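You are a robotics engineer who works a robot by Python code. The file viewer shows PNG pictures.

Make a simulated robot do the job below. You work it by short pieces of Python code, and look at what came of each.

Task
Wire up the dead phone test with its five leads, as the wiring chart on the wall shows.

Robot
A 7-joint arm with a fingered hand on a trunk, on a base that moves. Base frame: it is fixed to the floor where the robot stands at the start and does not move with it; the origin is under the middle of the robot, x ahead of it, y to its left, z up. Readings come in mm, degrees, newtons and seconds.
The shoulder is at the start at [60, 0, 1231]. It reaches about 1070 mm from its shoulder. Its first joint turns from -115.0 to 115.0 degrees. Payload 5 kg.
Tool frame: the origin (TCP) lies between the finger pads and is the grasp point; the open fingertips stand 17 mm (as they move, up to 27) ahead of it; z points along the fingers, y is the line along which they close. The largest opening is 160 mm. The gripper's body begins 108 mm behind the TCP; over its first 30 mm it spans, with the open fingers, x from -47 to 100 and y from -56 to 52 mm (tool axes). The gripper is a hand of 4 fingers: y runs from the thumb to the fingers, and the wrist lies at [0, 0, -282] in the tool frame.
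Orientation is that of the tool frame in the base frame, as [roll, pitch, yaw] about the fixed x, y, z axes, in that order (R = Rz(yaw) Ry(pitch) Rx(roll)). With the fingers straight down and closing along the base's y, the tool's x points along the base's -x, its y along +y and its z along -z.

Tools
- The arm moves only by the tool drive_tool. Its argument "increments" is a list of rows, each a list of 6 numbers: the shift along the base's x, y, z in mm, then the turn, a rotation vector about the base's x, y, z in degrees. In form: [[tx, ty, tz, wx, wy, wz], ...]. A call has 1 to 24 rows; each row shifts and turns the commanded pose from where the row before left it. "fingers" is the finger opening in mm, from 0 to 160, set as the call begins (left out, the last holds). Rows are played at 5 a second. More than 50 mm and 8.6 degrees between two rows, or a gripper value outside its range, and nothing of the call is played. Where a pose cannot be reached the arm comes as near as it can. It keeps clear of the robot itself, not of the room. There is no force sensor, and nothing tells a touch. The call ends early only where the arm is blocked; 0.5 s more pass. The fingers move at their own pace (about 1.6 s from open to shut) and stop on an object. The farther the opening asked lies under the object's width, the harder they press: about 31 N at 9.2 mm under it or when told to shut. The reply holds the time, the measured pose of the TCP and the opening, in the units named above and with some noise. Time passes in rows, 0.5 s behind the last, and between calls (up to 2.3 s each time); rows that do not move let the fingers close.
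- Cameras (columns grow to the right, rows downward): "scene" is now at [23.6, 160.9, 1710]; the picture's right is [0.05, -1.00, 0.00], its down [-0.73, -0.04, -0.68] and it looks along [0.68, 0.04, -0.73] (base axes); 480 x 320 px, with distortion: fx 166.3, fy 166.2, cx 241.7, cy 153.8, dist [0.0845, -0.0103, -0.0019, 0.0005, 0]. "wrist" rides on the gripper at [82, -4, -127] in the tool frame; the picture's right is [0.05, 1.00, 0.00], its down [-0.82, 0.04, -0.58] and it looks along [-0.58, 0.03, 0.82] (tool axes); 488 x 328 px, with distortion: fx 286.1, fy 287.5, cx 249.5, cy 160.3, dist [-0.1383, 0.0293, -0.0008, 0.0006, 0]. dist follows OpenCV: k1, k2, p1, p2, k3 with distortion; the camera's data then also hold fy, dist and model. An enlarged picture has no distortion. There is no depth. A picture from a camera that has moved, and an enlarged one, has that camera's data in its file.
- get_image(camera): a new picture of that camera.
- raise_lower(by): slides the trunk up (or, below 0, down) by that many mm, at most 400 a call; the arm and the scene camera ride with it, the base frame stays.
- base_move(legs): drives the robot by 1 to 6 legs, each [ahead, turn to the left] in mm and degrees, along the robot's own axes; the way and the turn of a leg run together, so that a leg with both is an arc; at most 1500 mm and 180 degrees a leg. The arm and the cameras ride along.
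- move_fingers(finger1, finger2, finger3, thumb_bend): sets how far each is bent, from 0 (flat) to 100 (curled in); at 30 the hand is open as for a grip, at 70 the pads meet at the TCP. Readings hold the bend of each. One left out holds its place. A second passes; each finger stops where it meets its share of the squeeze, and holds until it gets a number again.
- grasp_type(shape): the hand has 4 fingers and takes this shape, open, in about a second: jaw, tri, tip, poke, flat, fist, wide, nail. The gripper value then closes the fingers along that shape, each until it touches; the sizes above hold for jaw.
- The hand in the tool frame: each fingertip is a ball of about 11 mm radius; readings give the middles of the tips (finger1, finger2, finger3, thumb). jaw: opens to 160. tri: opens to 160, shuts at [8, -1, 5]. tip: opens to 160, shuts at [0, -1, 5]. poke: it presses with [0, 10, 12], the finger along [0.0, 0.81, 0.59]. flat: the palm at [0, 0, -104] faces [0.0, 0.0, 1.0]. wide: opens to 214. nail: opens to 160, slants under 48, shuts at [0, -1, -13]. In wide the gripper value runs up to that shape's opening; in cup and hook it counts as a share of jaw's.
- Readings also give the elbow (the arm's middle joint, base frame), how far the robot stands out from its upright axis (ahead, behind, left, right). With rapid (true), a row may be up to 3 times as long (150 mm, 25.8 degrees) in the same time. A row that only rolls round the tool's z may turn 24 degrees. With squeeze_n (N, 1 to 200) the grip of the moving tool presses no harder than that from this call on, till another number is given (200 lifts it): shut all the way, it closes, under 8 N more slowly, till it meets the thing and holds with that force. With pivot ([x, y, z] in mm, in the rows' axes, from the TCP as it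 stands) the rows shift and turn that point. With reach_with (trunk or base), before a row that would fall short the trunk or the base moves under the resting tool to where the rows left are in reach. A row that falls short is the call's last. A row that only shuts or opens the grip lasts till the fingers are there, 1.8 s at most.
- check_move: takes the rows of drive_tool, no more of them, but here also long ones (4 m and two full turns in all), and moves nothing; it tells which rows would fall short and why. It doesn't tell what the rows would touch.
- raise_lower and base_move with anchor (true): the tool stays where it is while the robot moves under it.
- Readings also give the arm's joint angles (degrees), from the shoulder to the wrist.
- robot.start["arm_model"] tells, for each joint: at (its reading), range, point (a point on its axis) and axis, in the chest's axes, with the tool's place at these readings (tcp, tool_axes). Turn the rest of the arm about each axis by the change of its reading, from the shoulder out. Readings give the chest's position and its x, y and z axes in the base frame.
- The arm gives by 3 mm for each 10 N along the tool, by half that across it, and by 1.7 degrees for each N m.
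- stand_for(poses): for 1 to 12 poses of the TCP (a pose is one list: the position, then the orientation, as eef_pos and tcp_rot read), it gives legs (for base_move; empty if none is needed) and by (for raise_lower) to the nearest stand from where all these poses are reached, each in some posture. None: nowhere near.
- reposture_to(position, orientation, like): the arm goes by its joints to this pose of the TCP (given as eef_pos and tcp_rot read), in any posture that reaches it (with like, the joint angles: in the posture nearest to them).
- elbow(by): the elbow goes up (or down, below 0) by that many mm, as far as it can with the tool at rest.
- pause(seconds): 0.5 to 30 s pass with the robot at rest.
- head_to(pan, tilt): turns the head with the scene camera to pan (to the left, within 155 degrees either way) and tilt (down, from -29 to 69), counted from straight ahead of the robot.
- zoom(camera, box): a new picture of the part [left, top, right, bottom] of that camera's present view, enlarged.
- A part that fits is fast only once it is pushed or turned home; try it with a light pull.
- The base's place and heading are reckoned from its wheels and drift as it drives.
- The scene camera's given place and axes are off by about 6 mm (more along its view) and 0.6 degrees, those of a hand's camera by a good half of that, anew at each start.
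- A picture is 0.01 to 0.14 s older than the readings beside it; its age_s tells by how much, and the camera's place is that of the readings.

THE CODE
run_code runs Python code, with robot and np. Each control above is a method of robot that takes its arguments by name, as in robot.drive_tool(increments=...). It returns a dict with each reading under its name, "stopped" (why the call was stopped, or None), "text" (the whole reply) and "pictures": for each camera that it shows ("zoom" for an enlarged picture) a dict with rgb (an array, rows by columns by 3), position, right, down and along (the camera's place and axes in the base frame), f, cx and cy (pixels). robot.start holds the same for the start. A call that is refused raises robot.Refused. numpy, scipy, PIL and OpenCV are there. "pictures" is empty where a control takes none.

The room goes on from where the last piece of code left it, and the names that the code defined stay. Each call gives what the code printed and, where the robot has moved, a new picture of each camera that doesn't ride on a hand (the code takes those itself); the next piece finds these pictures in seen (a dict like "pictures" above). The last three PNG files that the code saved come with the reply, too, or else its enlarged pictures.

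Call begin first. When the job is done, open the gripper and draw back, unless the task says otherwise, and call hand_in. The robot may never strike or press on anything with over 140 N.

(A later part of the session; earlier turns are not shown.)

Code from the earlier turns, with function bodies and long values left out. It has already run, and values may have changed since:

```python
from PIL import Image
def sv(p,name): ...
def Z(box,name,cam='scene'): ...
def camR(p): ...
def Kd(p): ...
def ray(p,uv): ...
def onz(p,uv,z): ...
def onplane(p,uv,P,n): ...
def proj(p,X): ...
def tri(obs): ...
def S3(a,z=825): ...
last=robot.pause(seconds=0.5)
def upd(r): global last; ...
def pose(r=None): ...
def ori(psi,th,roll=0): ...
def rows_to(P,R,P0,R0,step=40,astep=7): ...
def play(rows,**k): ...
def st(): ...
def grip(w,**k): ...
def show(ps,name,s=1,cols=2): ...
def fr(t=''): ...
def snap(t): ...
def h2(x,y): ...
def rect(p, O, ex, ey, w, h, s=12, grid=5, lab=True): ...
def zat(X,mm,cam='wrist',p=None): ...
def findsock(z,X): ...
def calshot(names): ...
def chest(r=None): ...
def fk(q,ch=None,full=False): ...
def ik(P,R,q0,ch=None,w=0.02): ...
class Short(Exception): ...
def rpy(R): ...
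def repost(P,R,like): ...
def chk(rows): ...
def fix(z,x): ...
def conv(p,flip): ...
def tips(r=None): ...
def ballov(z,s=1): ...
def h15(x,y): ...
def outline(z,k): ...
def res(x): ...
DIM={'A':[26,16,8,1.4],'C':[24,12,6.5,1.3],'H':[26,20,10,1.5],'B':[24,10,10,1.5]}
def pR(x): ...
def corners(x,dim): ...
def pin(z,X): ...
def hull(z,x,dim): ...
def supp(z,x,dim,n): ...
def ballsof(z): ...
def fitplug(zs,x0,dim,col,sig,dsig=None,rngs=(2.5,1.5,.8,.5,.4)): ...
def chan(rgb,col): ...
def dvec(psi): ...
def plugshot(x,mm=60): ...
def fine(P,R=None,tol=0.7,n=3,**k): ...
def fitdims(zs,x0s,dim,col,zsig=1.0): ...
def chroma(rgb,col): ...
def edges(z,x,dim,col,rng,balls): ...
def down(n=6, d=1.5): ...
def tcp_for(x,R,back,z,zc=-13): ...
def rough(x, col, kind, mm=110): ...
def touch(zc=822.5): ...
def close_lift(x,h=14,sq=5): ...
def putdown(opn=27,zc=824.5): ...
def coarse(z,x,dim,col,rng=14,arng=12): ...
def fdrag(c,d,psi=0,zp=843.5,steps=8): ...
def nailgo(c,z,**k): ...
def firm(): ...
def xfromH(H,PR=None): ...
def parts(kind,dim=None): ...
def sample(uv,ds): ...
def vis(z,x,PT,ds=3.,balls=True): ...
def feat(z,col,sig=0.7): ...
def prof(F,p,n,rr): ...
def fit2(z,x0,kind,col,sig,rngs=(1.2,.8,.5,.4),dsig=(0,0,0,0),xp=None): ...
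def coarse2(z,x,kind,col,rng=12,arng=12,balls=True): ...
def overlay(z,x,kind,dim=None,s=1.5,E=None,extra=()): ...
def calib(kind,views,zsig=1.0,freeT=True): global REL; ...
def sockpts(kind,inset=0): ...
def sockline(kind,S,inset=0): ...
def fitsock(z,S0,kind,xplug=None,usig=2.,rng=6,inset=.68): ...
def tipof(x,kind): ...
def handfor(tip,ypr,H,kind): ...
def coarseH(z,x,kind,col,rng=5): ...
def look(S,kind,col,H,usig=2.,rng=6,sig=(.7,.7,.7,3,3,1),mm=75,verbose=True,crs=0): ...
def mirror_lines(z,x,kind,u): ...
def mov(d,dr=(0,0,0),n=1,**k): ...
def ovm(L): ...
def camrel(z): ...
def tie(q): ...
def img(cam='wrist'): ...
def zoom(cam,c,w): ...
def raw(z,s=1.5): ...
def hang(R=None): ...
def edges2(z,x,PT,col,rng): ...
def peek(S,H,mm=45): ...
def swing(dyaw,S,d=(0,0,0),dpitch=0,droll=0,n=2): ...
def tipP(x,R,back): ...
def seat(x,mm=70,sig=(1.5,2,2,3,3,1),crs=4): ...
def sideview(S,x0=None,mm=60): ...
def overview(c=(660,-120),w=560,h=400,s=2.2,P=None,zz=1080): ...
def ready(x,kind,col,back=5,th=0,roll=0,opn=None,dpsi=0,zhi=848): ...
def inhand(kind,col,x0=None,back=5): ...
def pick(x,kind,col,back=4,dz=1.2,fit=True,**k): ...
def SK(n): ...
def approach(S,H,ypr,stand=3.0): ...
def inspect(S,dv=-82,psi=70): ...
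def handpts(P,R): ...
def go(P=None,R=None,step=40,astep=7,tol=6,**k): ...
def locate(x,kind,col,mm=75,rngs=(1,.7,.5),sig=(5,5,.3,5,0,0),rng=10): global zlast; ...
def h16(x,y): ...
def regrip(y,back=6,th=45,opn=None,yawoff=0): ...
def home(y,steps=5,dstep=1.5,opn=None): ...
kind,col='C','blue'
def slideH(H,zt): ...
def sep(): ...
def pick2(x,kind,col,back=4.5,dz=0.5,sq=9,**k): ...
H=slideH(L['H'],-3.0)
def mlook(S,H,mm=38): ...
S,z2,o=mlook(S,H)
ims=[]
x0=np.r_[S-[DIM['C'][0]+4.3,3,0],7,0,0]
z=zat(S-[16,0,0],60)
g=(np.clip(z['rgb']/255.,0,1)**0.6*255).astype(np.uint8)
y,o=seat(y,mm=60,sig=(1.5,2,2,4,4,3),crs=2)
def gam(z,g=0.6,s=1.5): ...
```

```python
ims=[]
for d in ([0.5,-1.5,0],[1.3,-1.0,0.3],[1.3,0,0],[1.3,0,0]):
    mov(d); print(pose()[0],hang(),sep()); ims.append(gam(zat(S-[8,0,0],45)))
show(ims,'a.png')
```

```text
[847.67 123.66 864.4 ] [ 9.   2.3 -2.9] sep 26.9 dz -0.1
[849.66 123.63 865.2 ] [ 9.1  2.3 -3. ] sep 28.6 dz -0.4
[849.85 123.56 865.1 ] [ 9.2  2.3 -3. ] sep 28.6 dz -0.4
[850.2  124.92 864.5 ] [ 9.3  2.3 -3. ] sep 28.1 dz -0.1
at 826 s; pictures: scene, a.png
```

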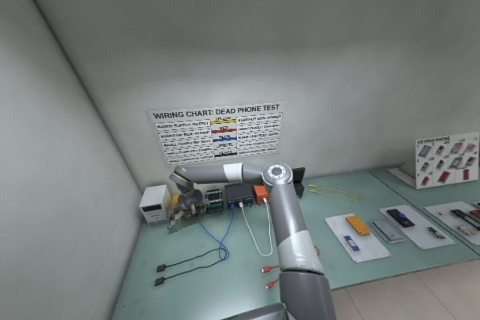

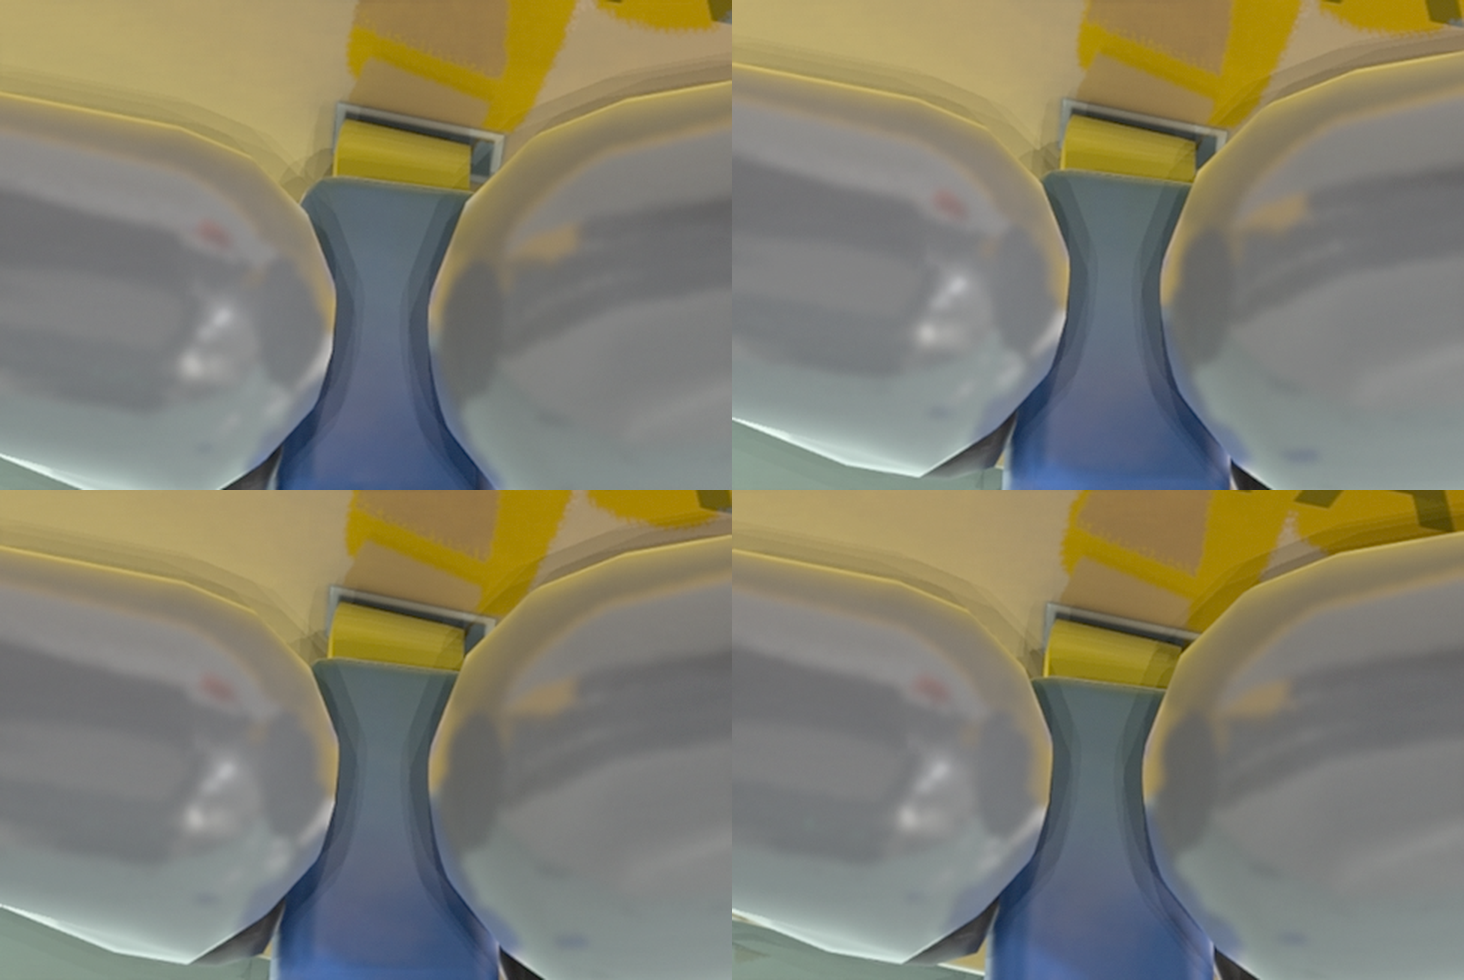

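```python
ims=[]
for d in ([-2.5,0,0],[-1.0,-1.0,0]):
    mov(d); print(pose()[0],hang(),sep()); ims.append(gam(zat(S-[8,0,0],45)))
show(ims,'a.png')
```

```text
[849.82 124.73 864.5 ] [ 9.5  2.5 -2.7] sep 28.7 dz -0.8
[849.41 123.82 863.7 ] [ 9.1  2.5 -3. ] sep 28.7 dz -0.8
at 827 s; pictures: scene, a.png
```

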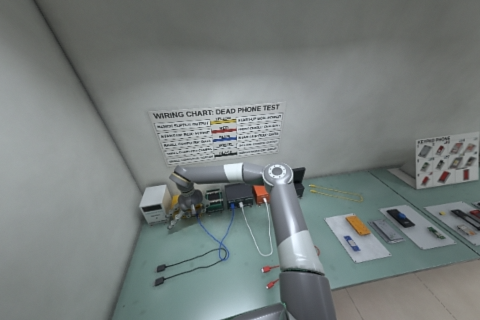

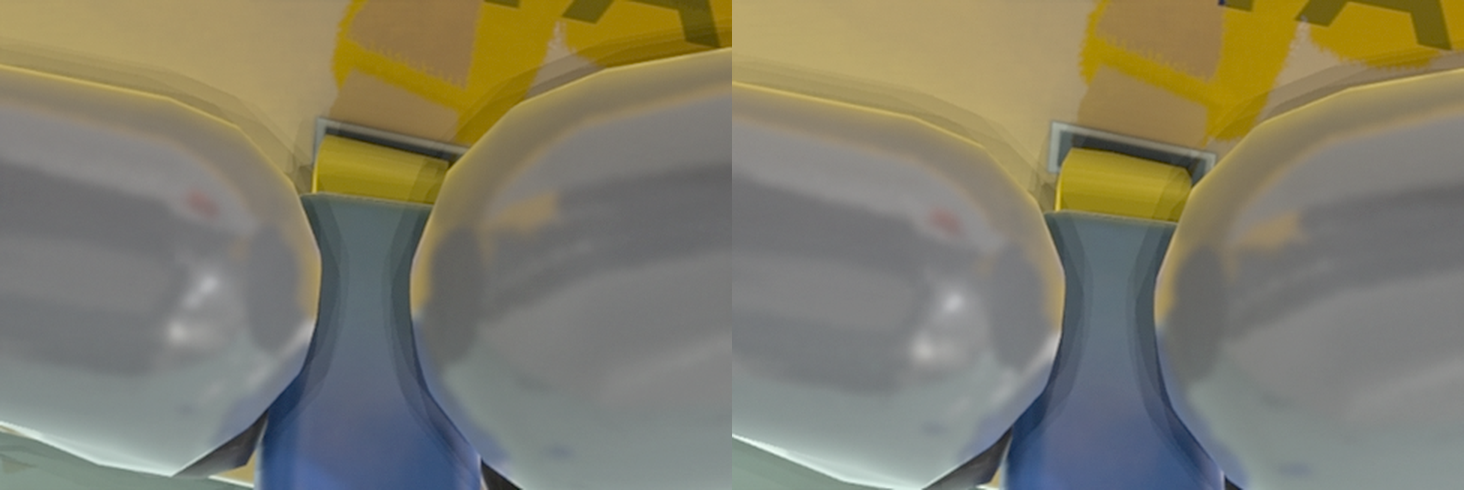

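```python
ims=[]
for d in ([0.3,-0.3,0.5],[1.0,-0.1,0],[1.0,0,0],[1.0,0,0]):
    mov(d); print(pose()[0],hang(),sep()); ims.append(gam(zat(S-[8,0,0],45)))
show(ims,'a.png')
```

```text
[849.41 123.82 863.7 ] [ 8.9  2.3 -2.8] sep 28.7 dz -0.8
[849.63 123.21 865.6 ] [ 8.9  2.2 -2.8] sep 28.7 dz -0.8
[849.85 123.25 865.4 ] [ 9.   2.3 -2.8] sep 28.7 dz -0.8
[850.04 123.18 865.4 ] [ 9.   2.3 -2.8] sep 28.7 dz -0.8
at 829 s; pictures: scene, a.png
```

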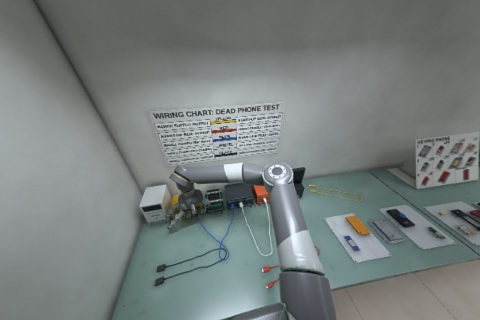

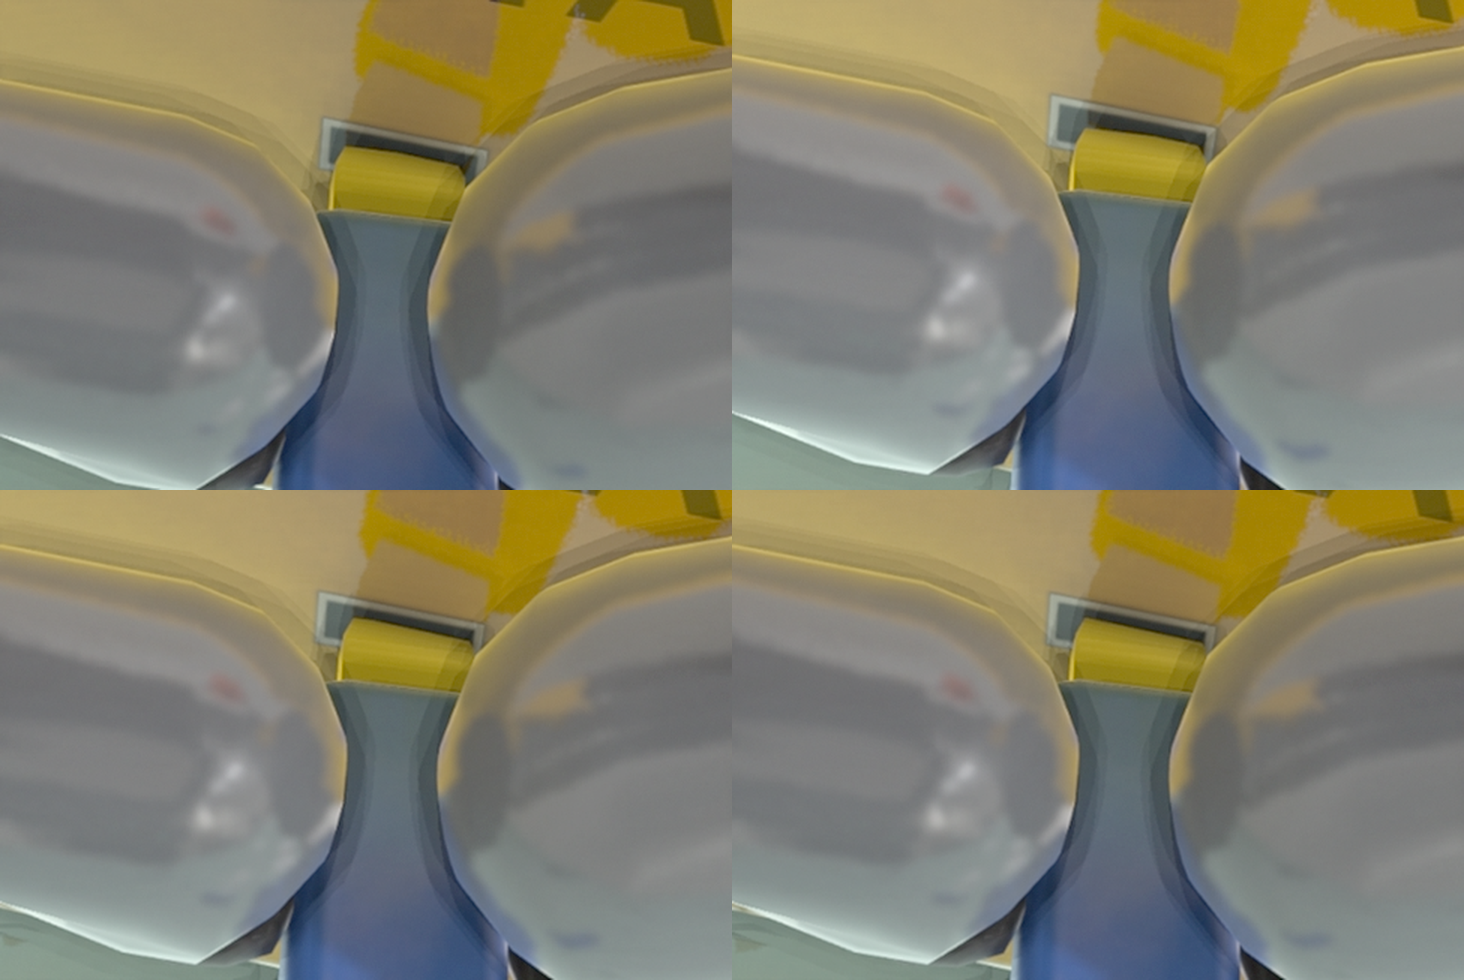

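```python
mov([-5,0,0],n=2); mov([-40,-4,0],n=4); xh,H,o1,_=inhand(kind,col,back=10); 
go([790,120,850],ori(20,0),step=10); putdown(23.5,824.0); fr()
x,rms,o=locate(np.array([781,117,0,25,0,0.]),'C','blue',rng=12); print(x,rms); show([o1,o,raw(img())],'a.png')
```

```text
in hand rear [12.22 -3.4  -6.55] tip [-19.68  -5.54  -6.37] yaw,pitch,roll [-3.85 -0.31  3.07] rms 0.035
touch z 825.3 roll -0.1
 nail 23.1 [[29.4, 124.9, -14.6], [-0.5, 22.4, -12.2], [-29.9, 125.0, -15.6], [0.1, -24.4, -13.9]] [1.0, 69.0, 1.0, 55.0]
[784.77 108.35 825.26  42.37   0.     0.  ] 0.07045975576259259
at 836 s; pictures: scene, a.png
```

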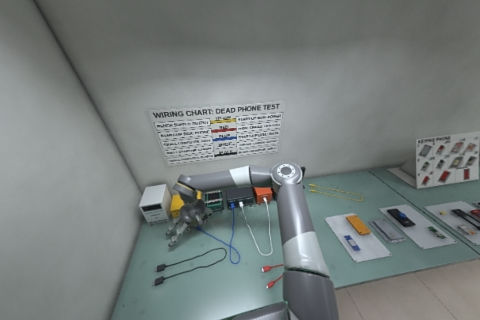

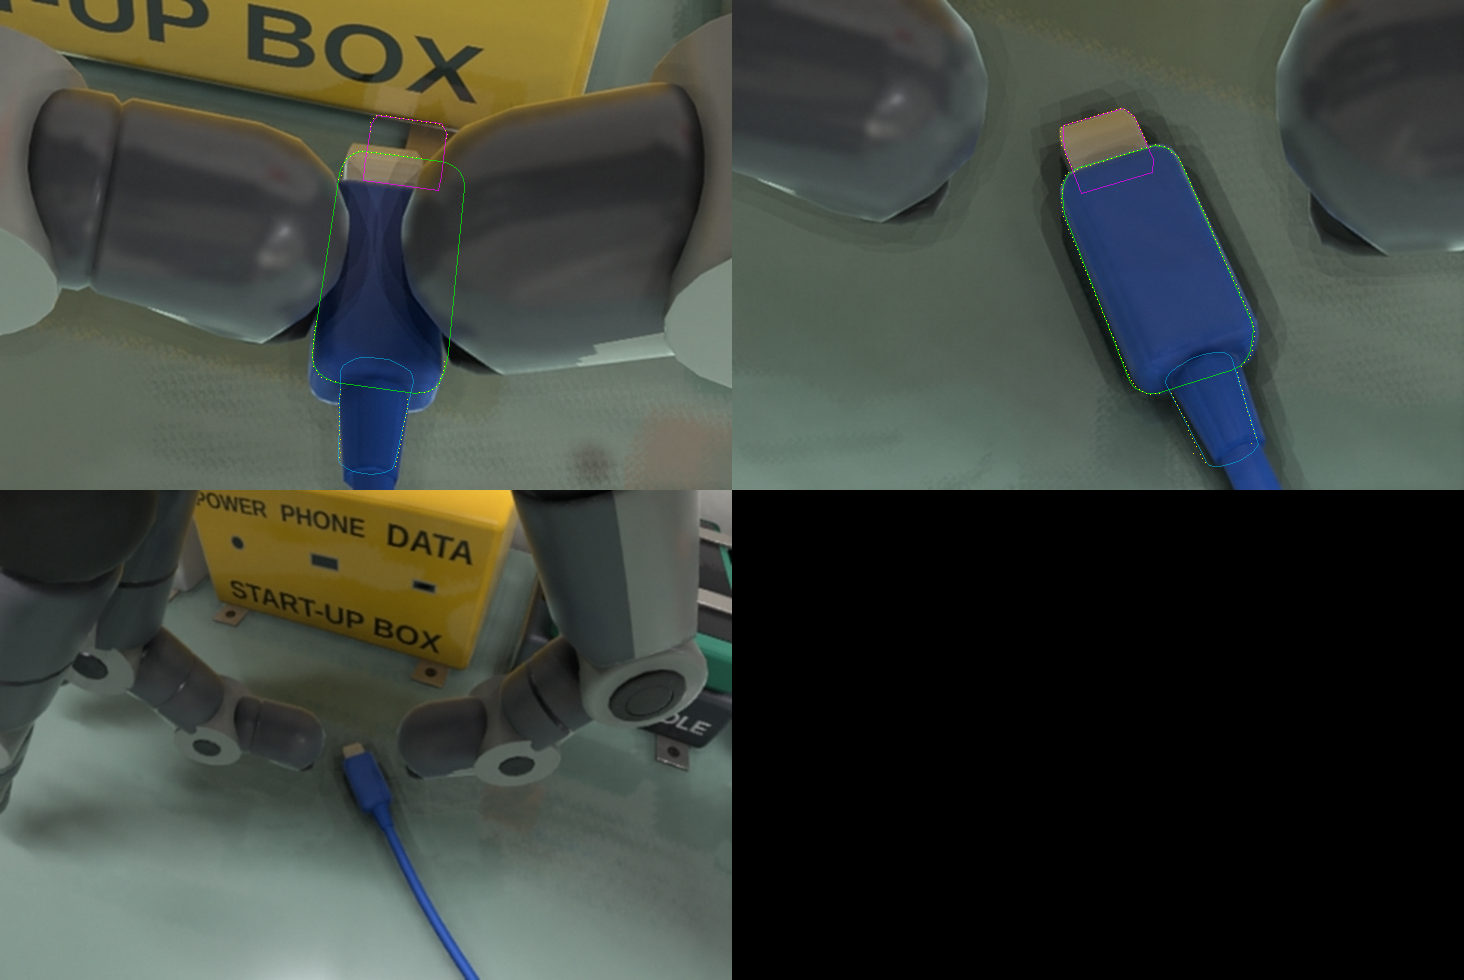

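```python
xb=x.copy(); go([740,60,930],ori(0,0)); fr('start')
ims=[]
for b in (50,70,80,90,100):
    upd(robot.move_fingers(finger3=b)); upd(robot.pause(seconds=.5)); fr(str(b)); 
    if b in (80,100): ims.append(raw(img()))
upd(robot.move_fingers(finger2=72,thumb_bend=57)); upd(robot.pause(seconds=.5)); fr('f2'); ims.append(raw(img()))
ims.append(raw(zat(pose()[0]+[0,20,50],260,'scene')))
show(ims,'a.png')
```

```text
start nail 23.1 [[29.4, 124.9, -14.6], [-0.5, 22.4, -12.2], [-29.9, 125.0, -15.6], [0.1, -24.4, -13.9]] [1.0, 69.0, 1.0, 55.0]
50 fingers 137.5 [[29.4, 124.9, -14.6], [-0.5, 22.4, -12.2], [-30.5, 72.0, 9.8], [0.1, -24.4, -13.9]] [1.0, 69.0, 38.0, 55.0]
70 fingers 138.0 [[29.4, 124.9, -14.6], [-0.5, 22.4, -12.2], [-29.7, 11.3, 6.0], [-0.1, -25.3, -13.9]] [1.0, 69.0, 70.0, 50.0]
80 fingers 138.0 [[29.4, 124.9, -14.6], [-0.5, 22.4, -12.2], [-29.3, -9.4, -10.1], [-0.1, -25.3, -13.9]] [1.0, 69.0, 80.0, 50.0]
90 fingers 138.0 [[29.4, 124.9, -14.6], [-0.5, 22.4, -12.2], [-29.6, -20.6, -30.3], [-0.1, -25.3, -13.9]] [1.0, 69.0, 90.0, 50.0]
100 fingers 137.9 [[29.4, 124.9, -14.6], [-0.5, 22.4, -12.2], [-29.7, -24.5, -52.4], [-0.3, -25.0, -14.2]] [1.0, 69.0, 100.0, 56.0]
f2 fingers 144.4 [[29.4, 124.9, -14.6], [-0.3, 2.9, 1.6], [-29.7, -24.5, -52.4], [0.0, -30.8, -1.1]] [1.0, 73.0, 100.0, 56.0]
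at 848 s; pictures: scene, a.png
```

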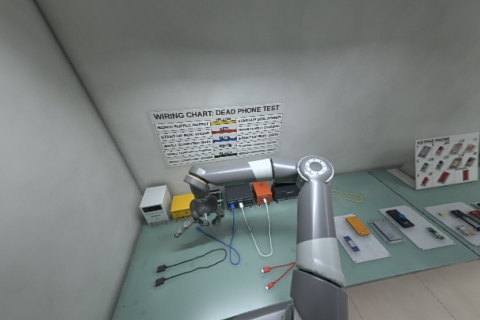

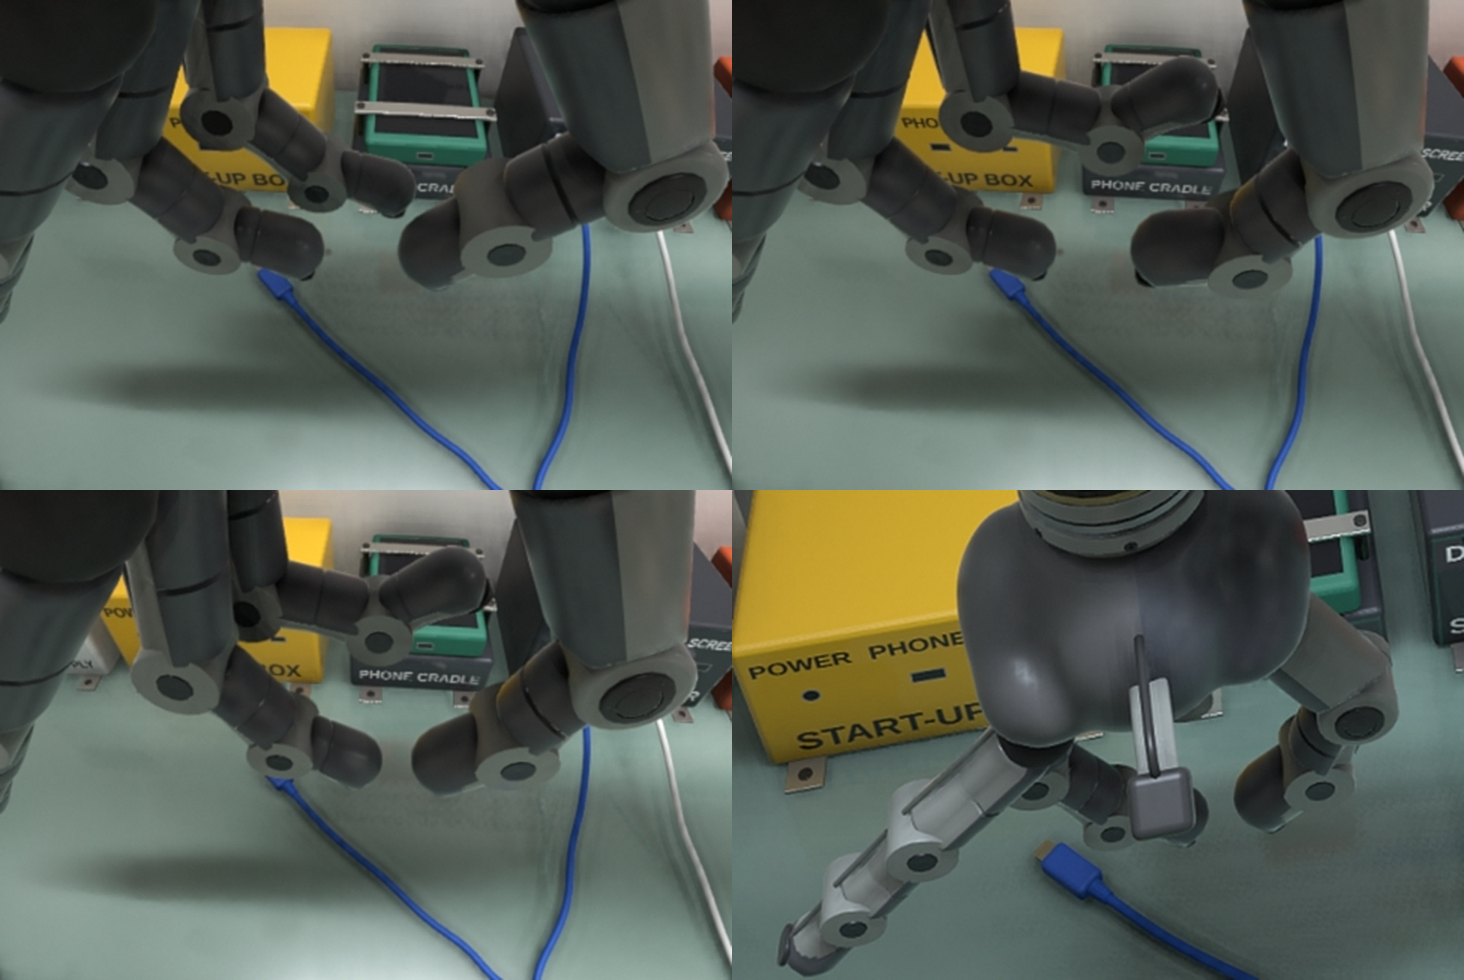

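```python
w=img(); P,R=w['pose']
for nm,uv,xx in (('distal3',(378/1.5,(641-490)/1.5),-20),('prox3',(247/1.5,(613-490)/1.5),-20),('dist2',(280/1.5,(763-490)/1.5),10)):
    X=onplane(w,uv,P+R[:,0]*xx,R[:,0]); print(nm,R.T@(X-P))
o=rect(w,P+R@np.array([-30,10,-35.]),-R[:,1],-R[:,2],130,80,8,10); Image.fromarray(o).save('b.png')
upd(robot.grasp_type(shape='nail')); grip(23.5,squeeze_n=200); fr('nail')
upd(robot.move_fingers(finger3=100)); upd(robot.pause(seconds=1.5)); fr('f3')
mov([0,0,0],squeeze_n=5)
upd(robot.move_fingers(finger2=90)); fr('f2'); ims=[raw(img())]
for i in range(3):
    upd(robot.pause(seconds=.5)); fr('f2'); ims.append(raw(img()))
show(ims,'a.png')
```

```text
distal3 [-20.    -4.59 -38.76]
prox3 [-20.    35.74 -48.21]
dist2 [ 10.    25.63 -11.51]
nail nail 23.2 [[30.2, 122.6, -14.2], [0.1, 20.7, -13.6], [-29.9, 122.8, -13.1], [-0.5, -23.9, -13.9]] [4.0, 71.0, 3.0, 54.0]
f3 fingers 137.3 [[29.2, 124.7, -14.4], [0.3, 22.2, -12.3], [-29.3, -14.1, -5.9], [0.6, -24.3, -14.2]] [1.0, 70.0, 80.0, 50.0]
f2 fingers 137.3 [[29.2, 124.7, -14.4], [0.4, 13.6, -14.2], [-30.4, -20.5, -12.4], [0.6, -24.3, -14.2]] [1.0, 74.0, 84.0, 50.0]
f2 fingers 137.3 [[29.2, 124.7, -14.4], [0.4, 11.0, -15.0], [-30.1, -21.1, -15.5], [0.6, -24.3, -14.2]] [1.0, 75.0, 84.0, 50.0]
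f2 fingers 137.3 [[29.2, 124.7, -14.4], [0.3, 7.9, -16.5], [-30.6, -23.0, -15.9], [0.6, -24.3, -14.2]] [1.0, 76.0, 85.0, 50.0]
f2 fingers 137.3 [[29.2, 124.7, -14.4], [0.3, 4.7, -16.9], [-30.3, -22.3, -17.3], [0.6, -24.3, -14.2]] [1.0, 77.0, 86.0, 50.0]
at 859 s; pictures: scene, b.png, a.png
```

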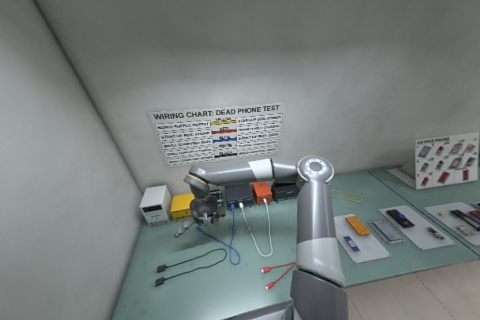

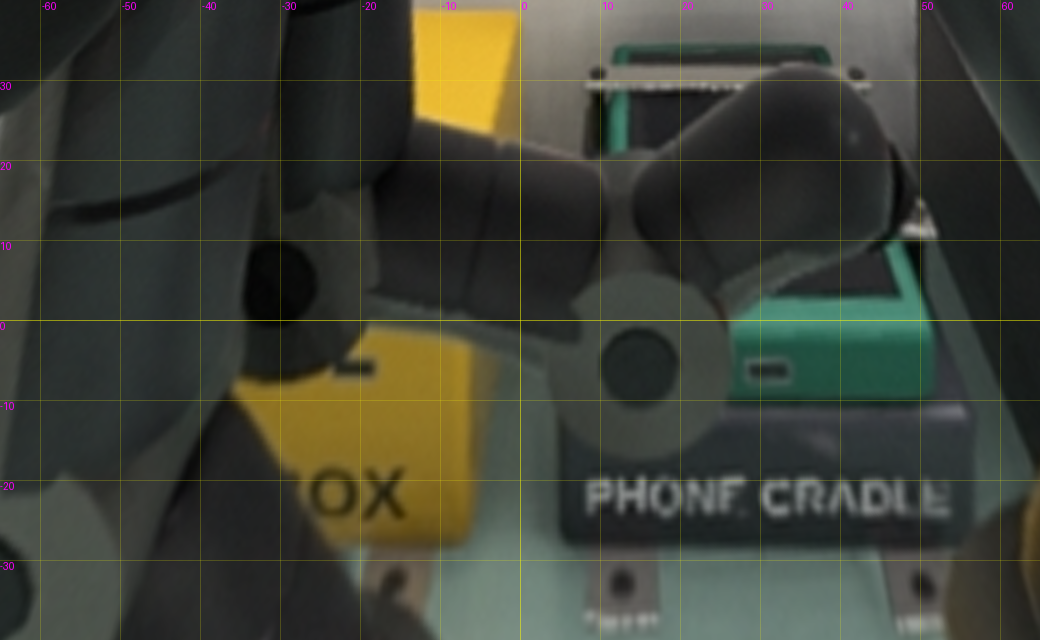

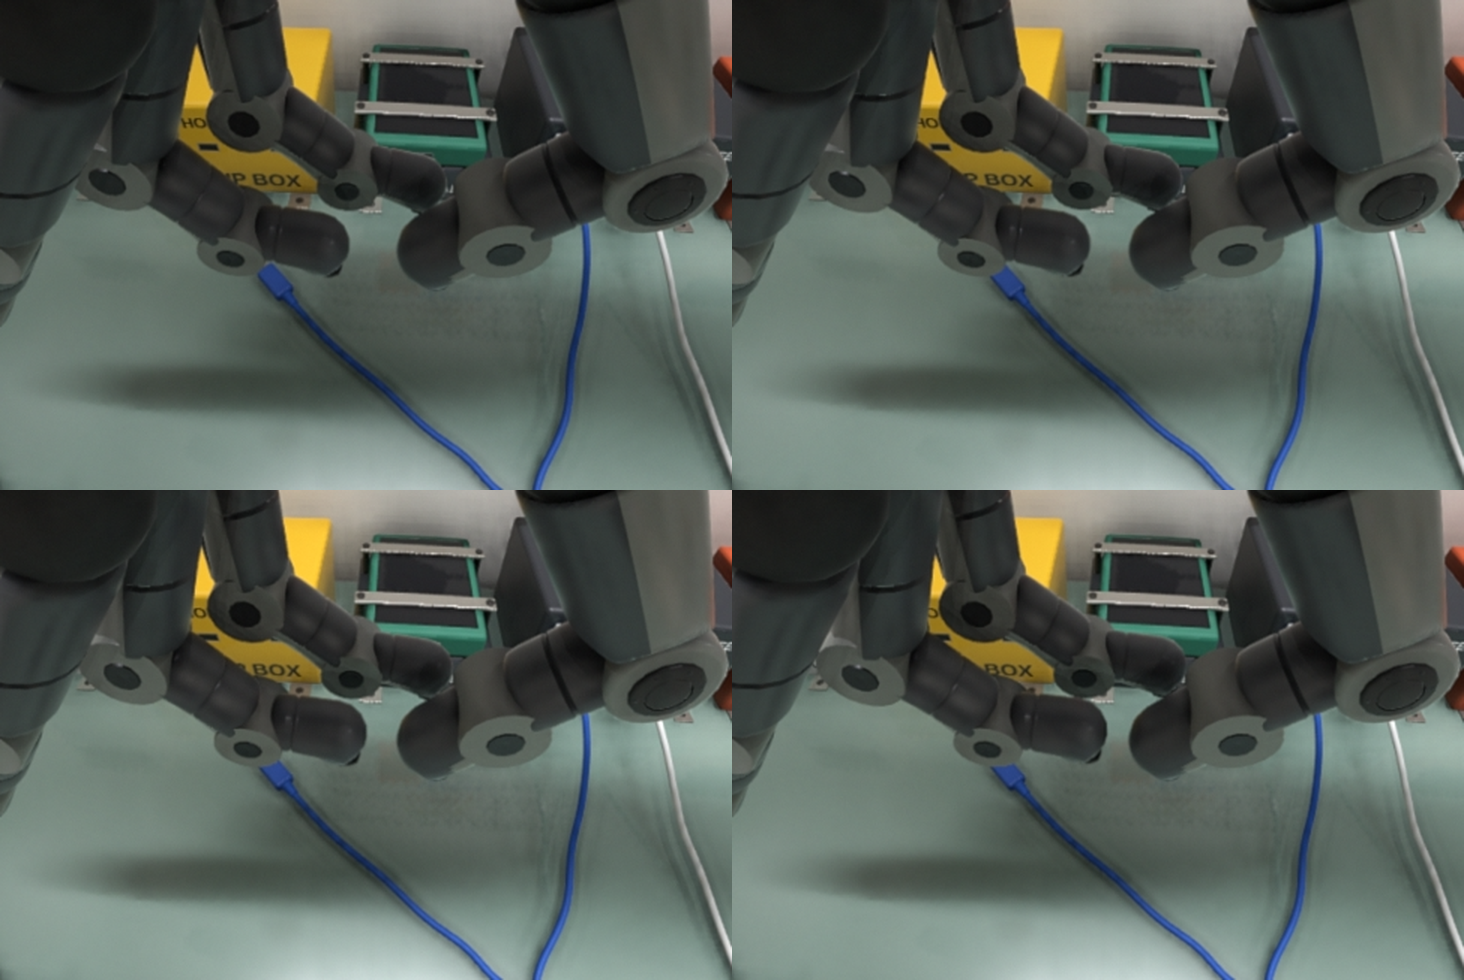

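```python
mov([0,0,0],squeeze_n=200); upd(robot.grasp_type(shape='nail'))
go([790,122,880],ori(0,35)); w=img(); S0=np.array([868.6,124,869])
z=zat(S0,30); S1,r1,n1=fitsock(z,S0,'C',None,3,6); print(S1,n1)
z=zat(S0+[0,-8,15],90); o=rect(z,S1+[0,-10,15],[0,-1,0],[0,0,1],70,50,12,5)
go([790,70,890],ori(35,35)); z2=zat(np.array([868,97,897.]),60)
go([790,26,880],ori(0,35)); S0c=np.array([868.6,26,869]); z3=zat(S0c,30); Sc,r1,n1=fitsock(z3,S0c,'C',None,5,6); print(Sc,n1)
z3=zat(S0c,130); o3=rect(z3,Sc,[0,-1,0],[0,0,1],120,70,7,10)
show([o,raw(z2),o3,raw(w)],'a.png')
```

```text
[867.98 122.11 866.49] 144
[866.97  25.3  866.5 ] 144
at 866 s; pictures: scene, a.png
```

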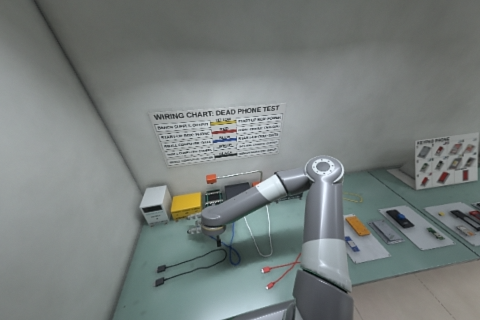

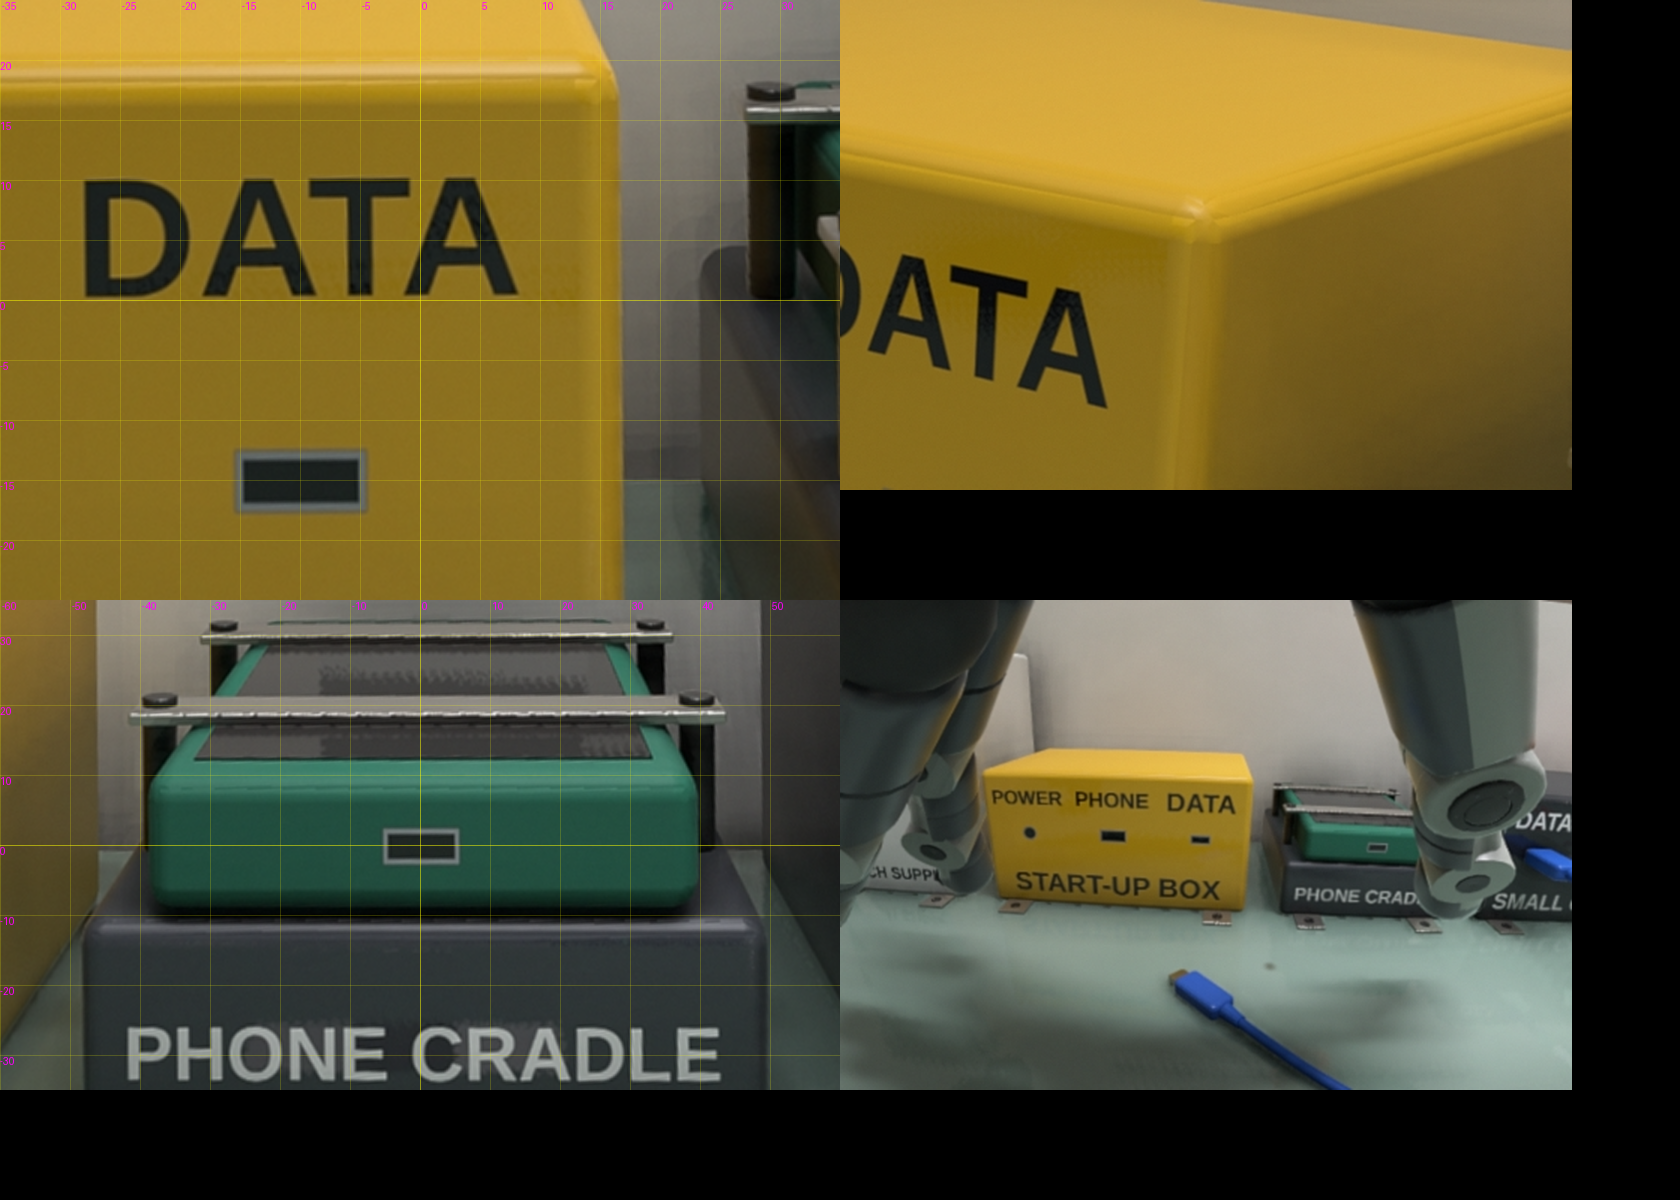

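```python
def curlnail(opn):
    upd(robot.grasp_type(shape='nail')); grip(opn,squeeze_n=200); upd(robot.pause(seconds=.5))
    upd(robot.move_fingers(finger1=100,finger3=100))
    for i in range(6):
        upd(robot.pause(seconds=.8))
        if min(last['bend'][0],last['bend'][2])>=99: break
    upd(robot.pause(seconds=.5)); fr('curl')
go([765,95,900],ori(35,22)); curlnail(14)
w=img(); P,R=pose(); z=zat(P+R@np.array([0,0,-5.]),70); show([raw(w),raw(z),raw(zat(P+[0,0,30],200,'scene'))],'a.png')
```

```text
curl fingers 23.5 [[29.6, -26.4, -37.5], [0.1, 17.2, -12.1], [-30.7, -25.4, -53.5], [0.4, -20.2, -14.8]] [94.0, 72.0, 100.0, 59.0]
at 879 s; pictures: scene, a.png
```

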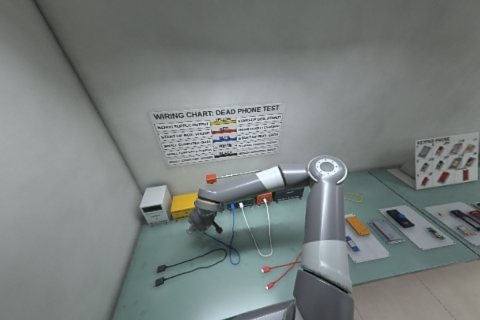

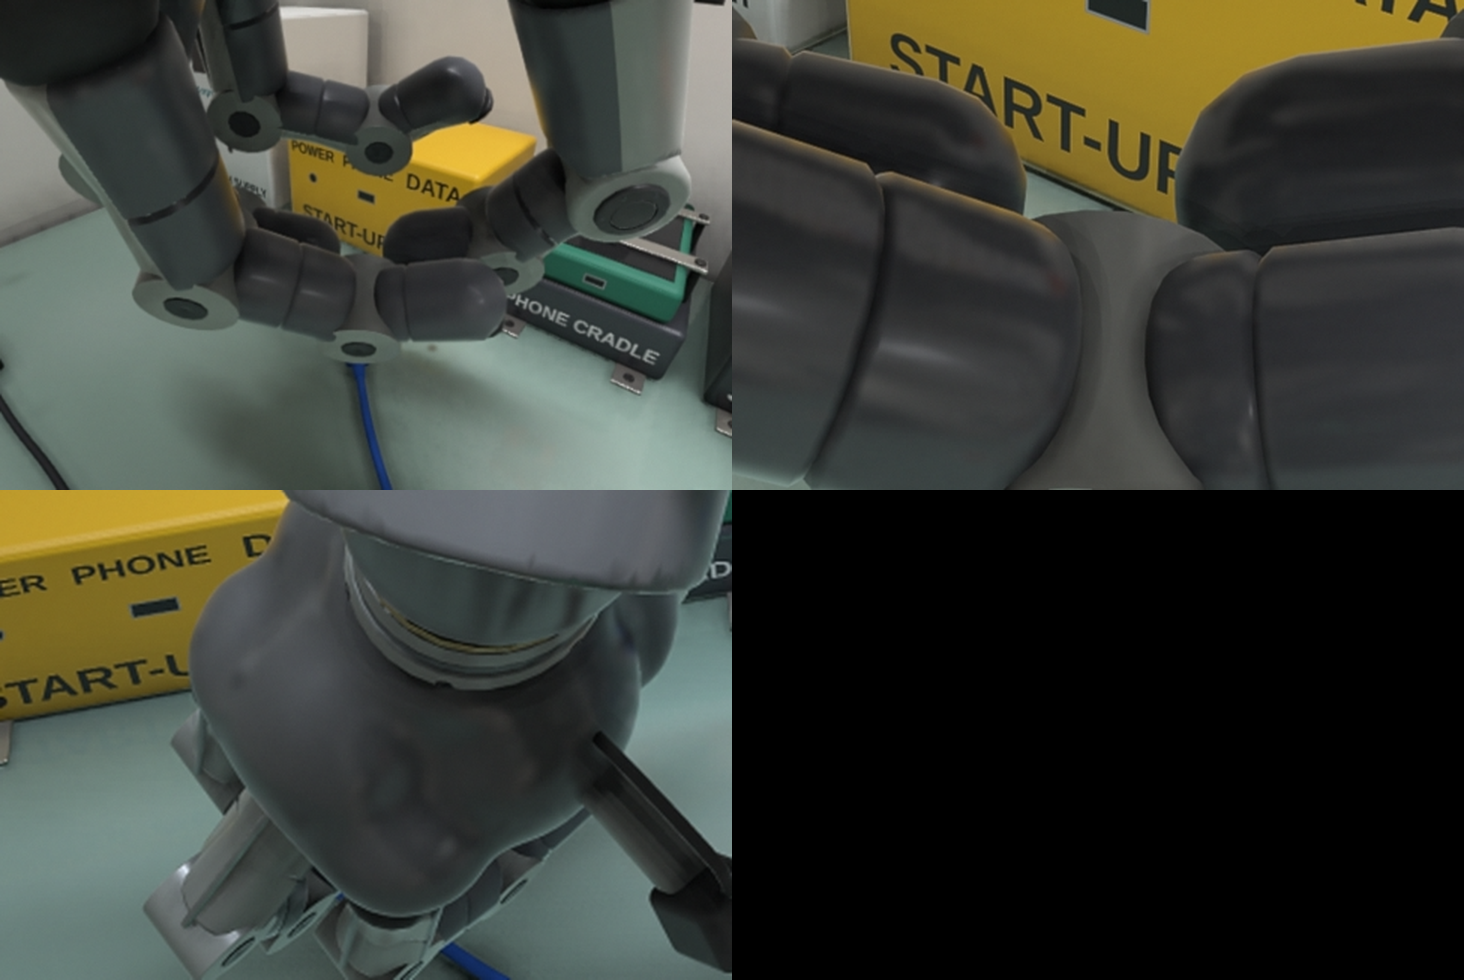

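```python
def curl3(opn):
    upd(robot.grasp_type(shape='nail')); grip(opn,squeeze_n=200); upd(robot.pause(seconds=1.))
    upd(robot.move_fingers(finger3=100))
    for i in range(8):
        upd(robot.pause(seconds=.8))
        if last['bend'][2]>=99: break
    upd(robot.pause(seconds=1.)); fr('curl')
def ready3(x,kind,col,back=4,th=22,roll=4,dpsi=0,yo=2.5,zhi=850):
    x=np.array(x,float)
    def tgt(x,z):
        R=ori(x[3]+dpsi,th,roll); return tcp_for(x,R,back,z)+dvec(x[3]+90)*yo,R
    if pose()[0][2]>875: go(*tgt(x,875))
    go(*tgt(x,zhi)); x,rms,o=locate(x,kind,col); print('loc',x,rms)
    go(*tgt(x,836))
    for i in range(3):
        x,rms,o=locate(x,kind,col,rng=4); d=tgt(x,0)[0]-pose()[0]; d[2]=0; print('loc',x,rms,'off',d[:2])
        dy=(x[3]+dpsi-hang()[0]+180)%360-180
        if np.linalg.norm(d)<0.8: break
        mov(d)
    return x,o
curl3(15)
x,o=ready3(xb,'C','blue'); print(hang(),tips()); show([o,raw(img())],'a.png')
```

```text
curl fingers 133.3 [[30.5, 124.8, -15.1], [0.2, 17.4, -10.4], [-30.2, -25.4, -52.1], [0.0, -19.5, -14.6]] [1.0, 71.0, 100.0, 58.0]
loc [784.02 108.06 825.43  43.81   0.     0.  ] 0.028474462442941283
loc [784.22 109.53 825.11  44.03   0.     0.  ] 0.03736819542801926 off [-0.08  0.1 ]
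[42.3 21.8  4.4] [[677.67 183.95 848.24]
 [773.86 127.18 847.49]
 [815.09 102.68 894.34]
 [798.75  99.73 848.18]]
at 894 s; pictures: scene, a.png
```

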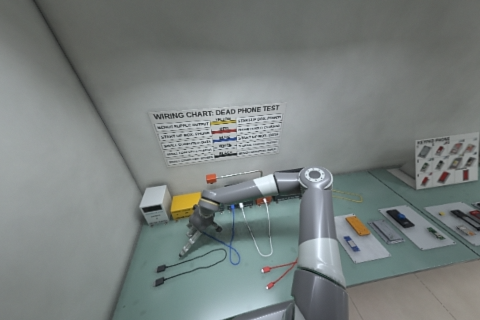

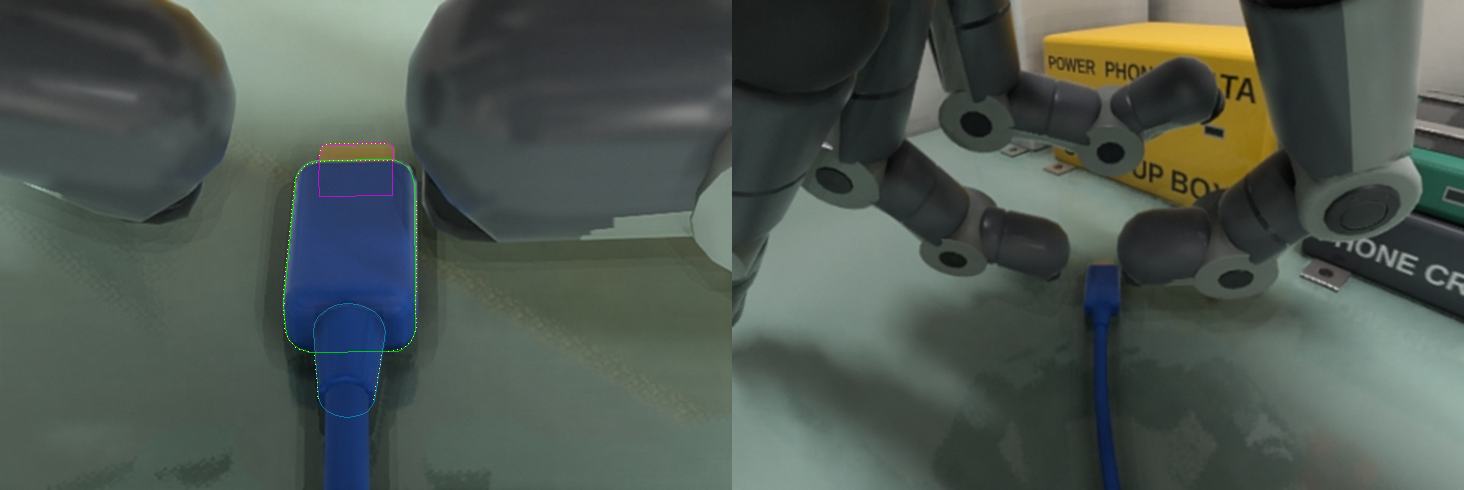

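```python
touch(x[2]-DIM['C'][2]/2+1.5); g0=plugshot(x,70); print(tips())
mov([0,0,0],squeeze_n=5); upd(robot.move_fingers(finger2=81)); fr(); 
for i in range(2): upd(robot.pause(seconds=.7)); fr()
g1=plugshot(x,70); mov([0,0,12],n=2); fr(); x1=x.copy(); x1[2]+=11; g2=plugshot(x1,70)
show([raw(g0),raw(g1),raw(g2),raw(img())],'a.png')
```

```text
touch z 821.4 roll 3.99
[[678.34 183.16 832.61]
 [774.49 126.33 832.15]
 [815.53 101.74 879.12]
 [799.47  97.6  834.02]]
 fingers 132.7 [[30.5, 124.8, -15.1], [0.4, 13.9, -10.0], [-30.2, -25.4, -52.1], [-0.4, -20.1, -13.9]] [1.0, 73.0, 100.0, 58.0]
 fingers 132.9 [[30.5, 124.8, -15.1], [0.4, 13.9, -10.0], [-30.2, -25.4, -52.1], [-0.4, -20.1, -13.9]] [1.0, 73.0, 100.0, 59.0]
 fingers 132.4 [[30.5, 124.8, -15.1], [0.4, 13.9, -10.0], [-30.2, -25.4, -52.1], [-0.4, -20.1, -13.9]] [1.0, 73.0, 100.0, 58.0]
 fingers 132.9 [[30.5, 124.8, -15.1], [0.3, 14.4, -8.3], [-30.2, -25.4, -52.1], [-0.4, -20.1, -13.9]] [1.0, 73.0, 100.0, 59.0]
at 900 s; pictures: scene, a.png
```

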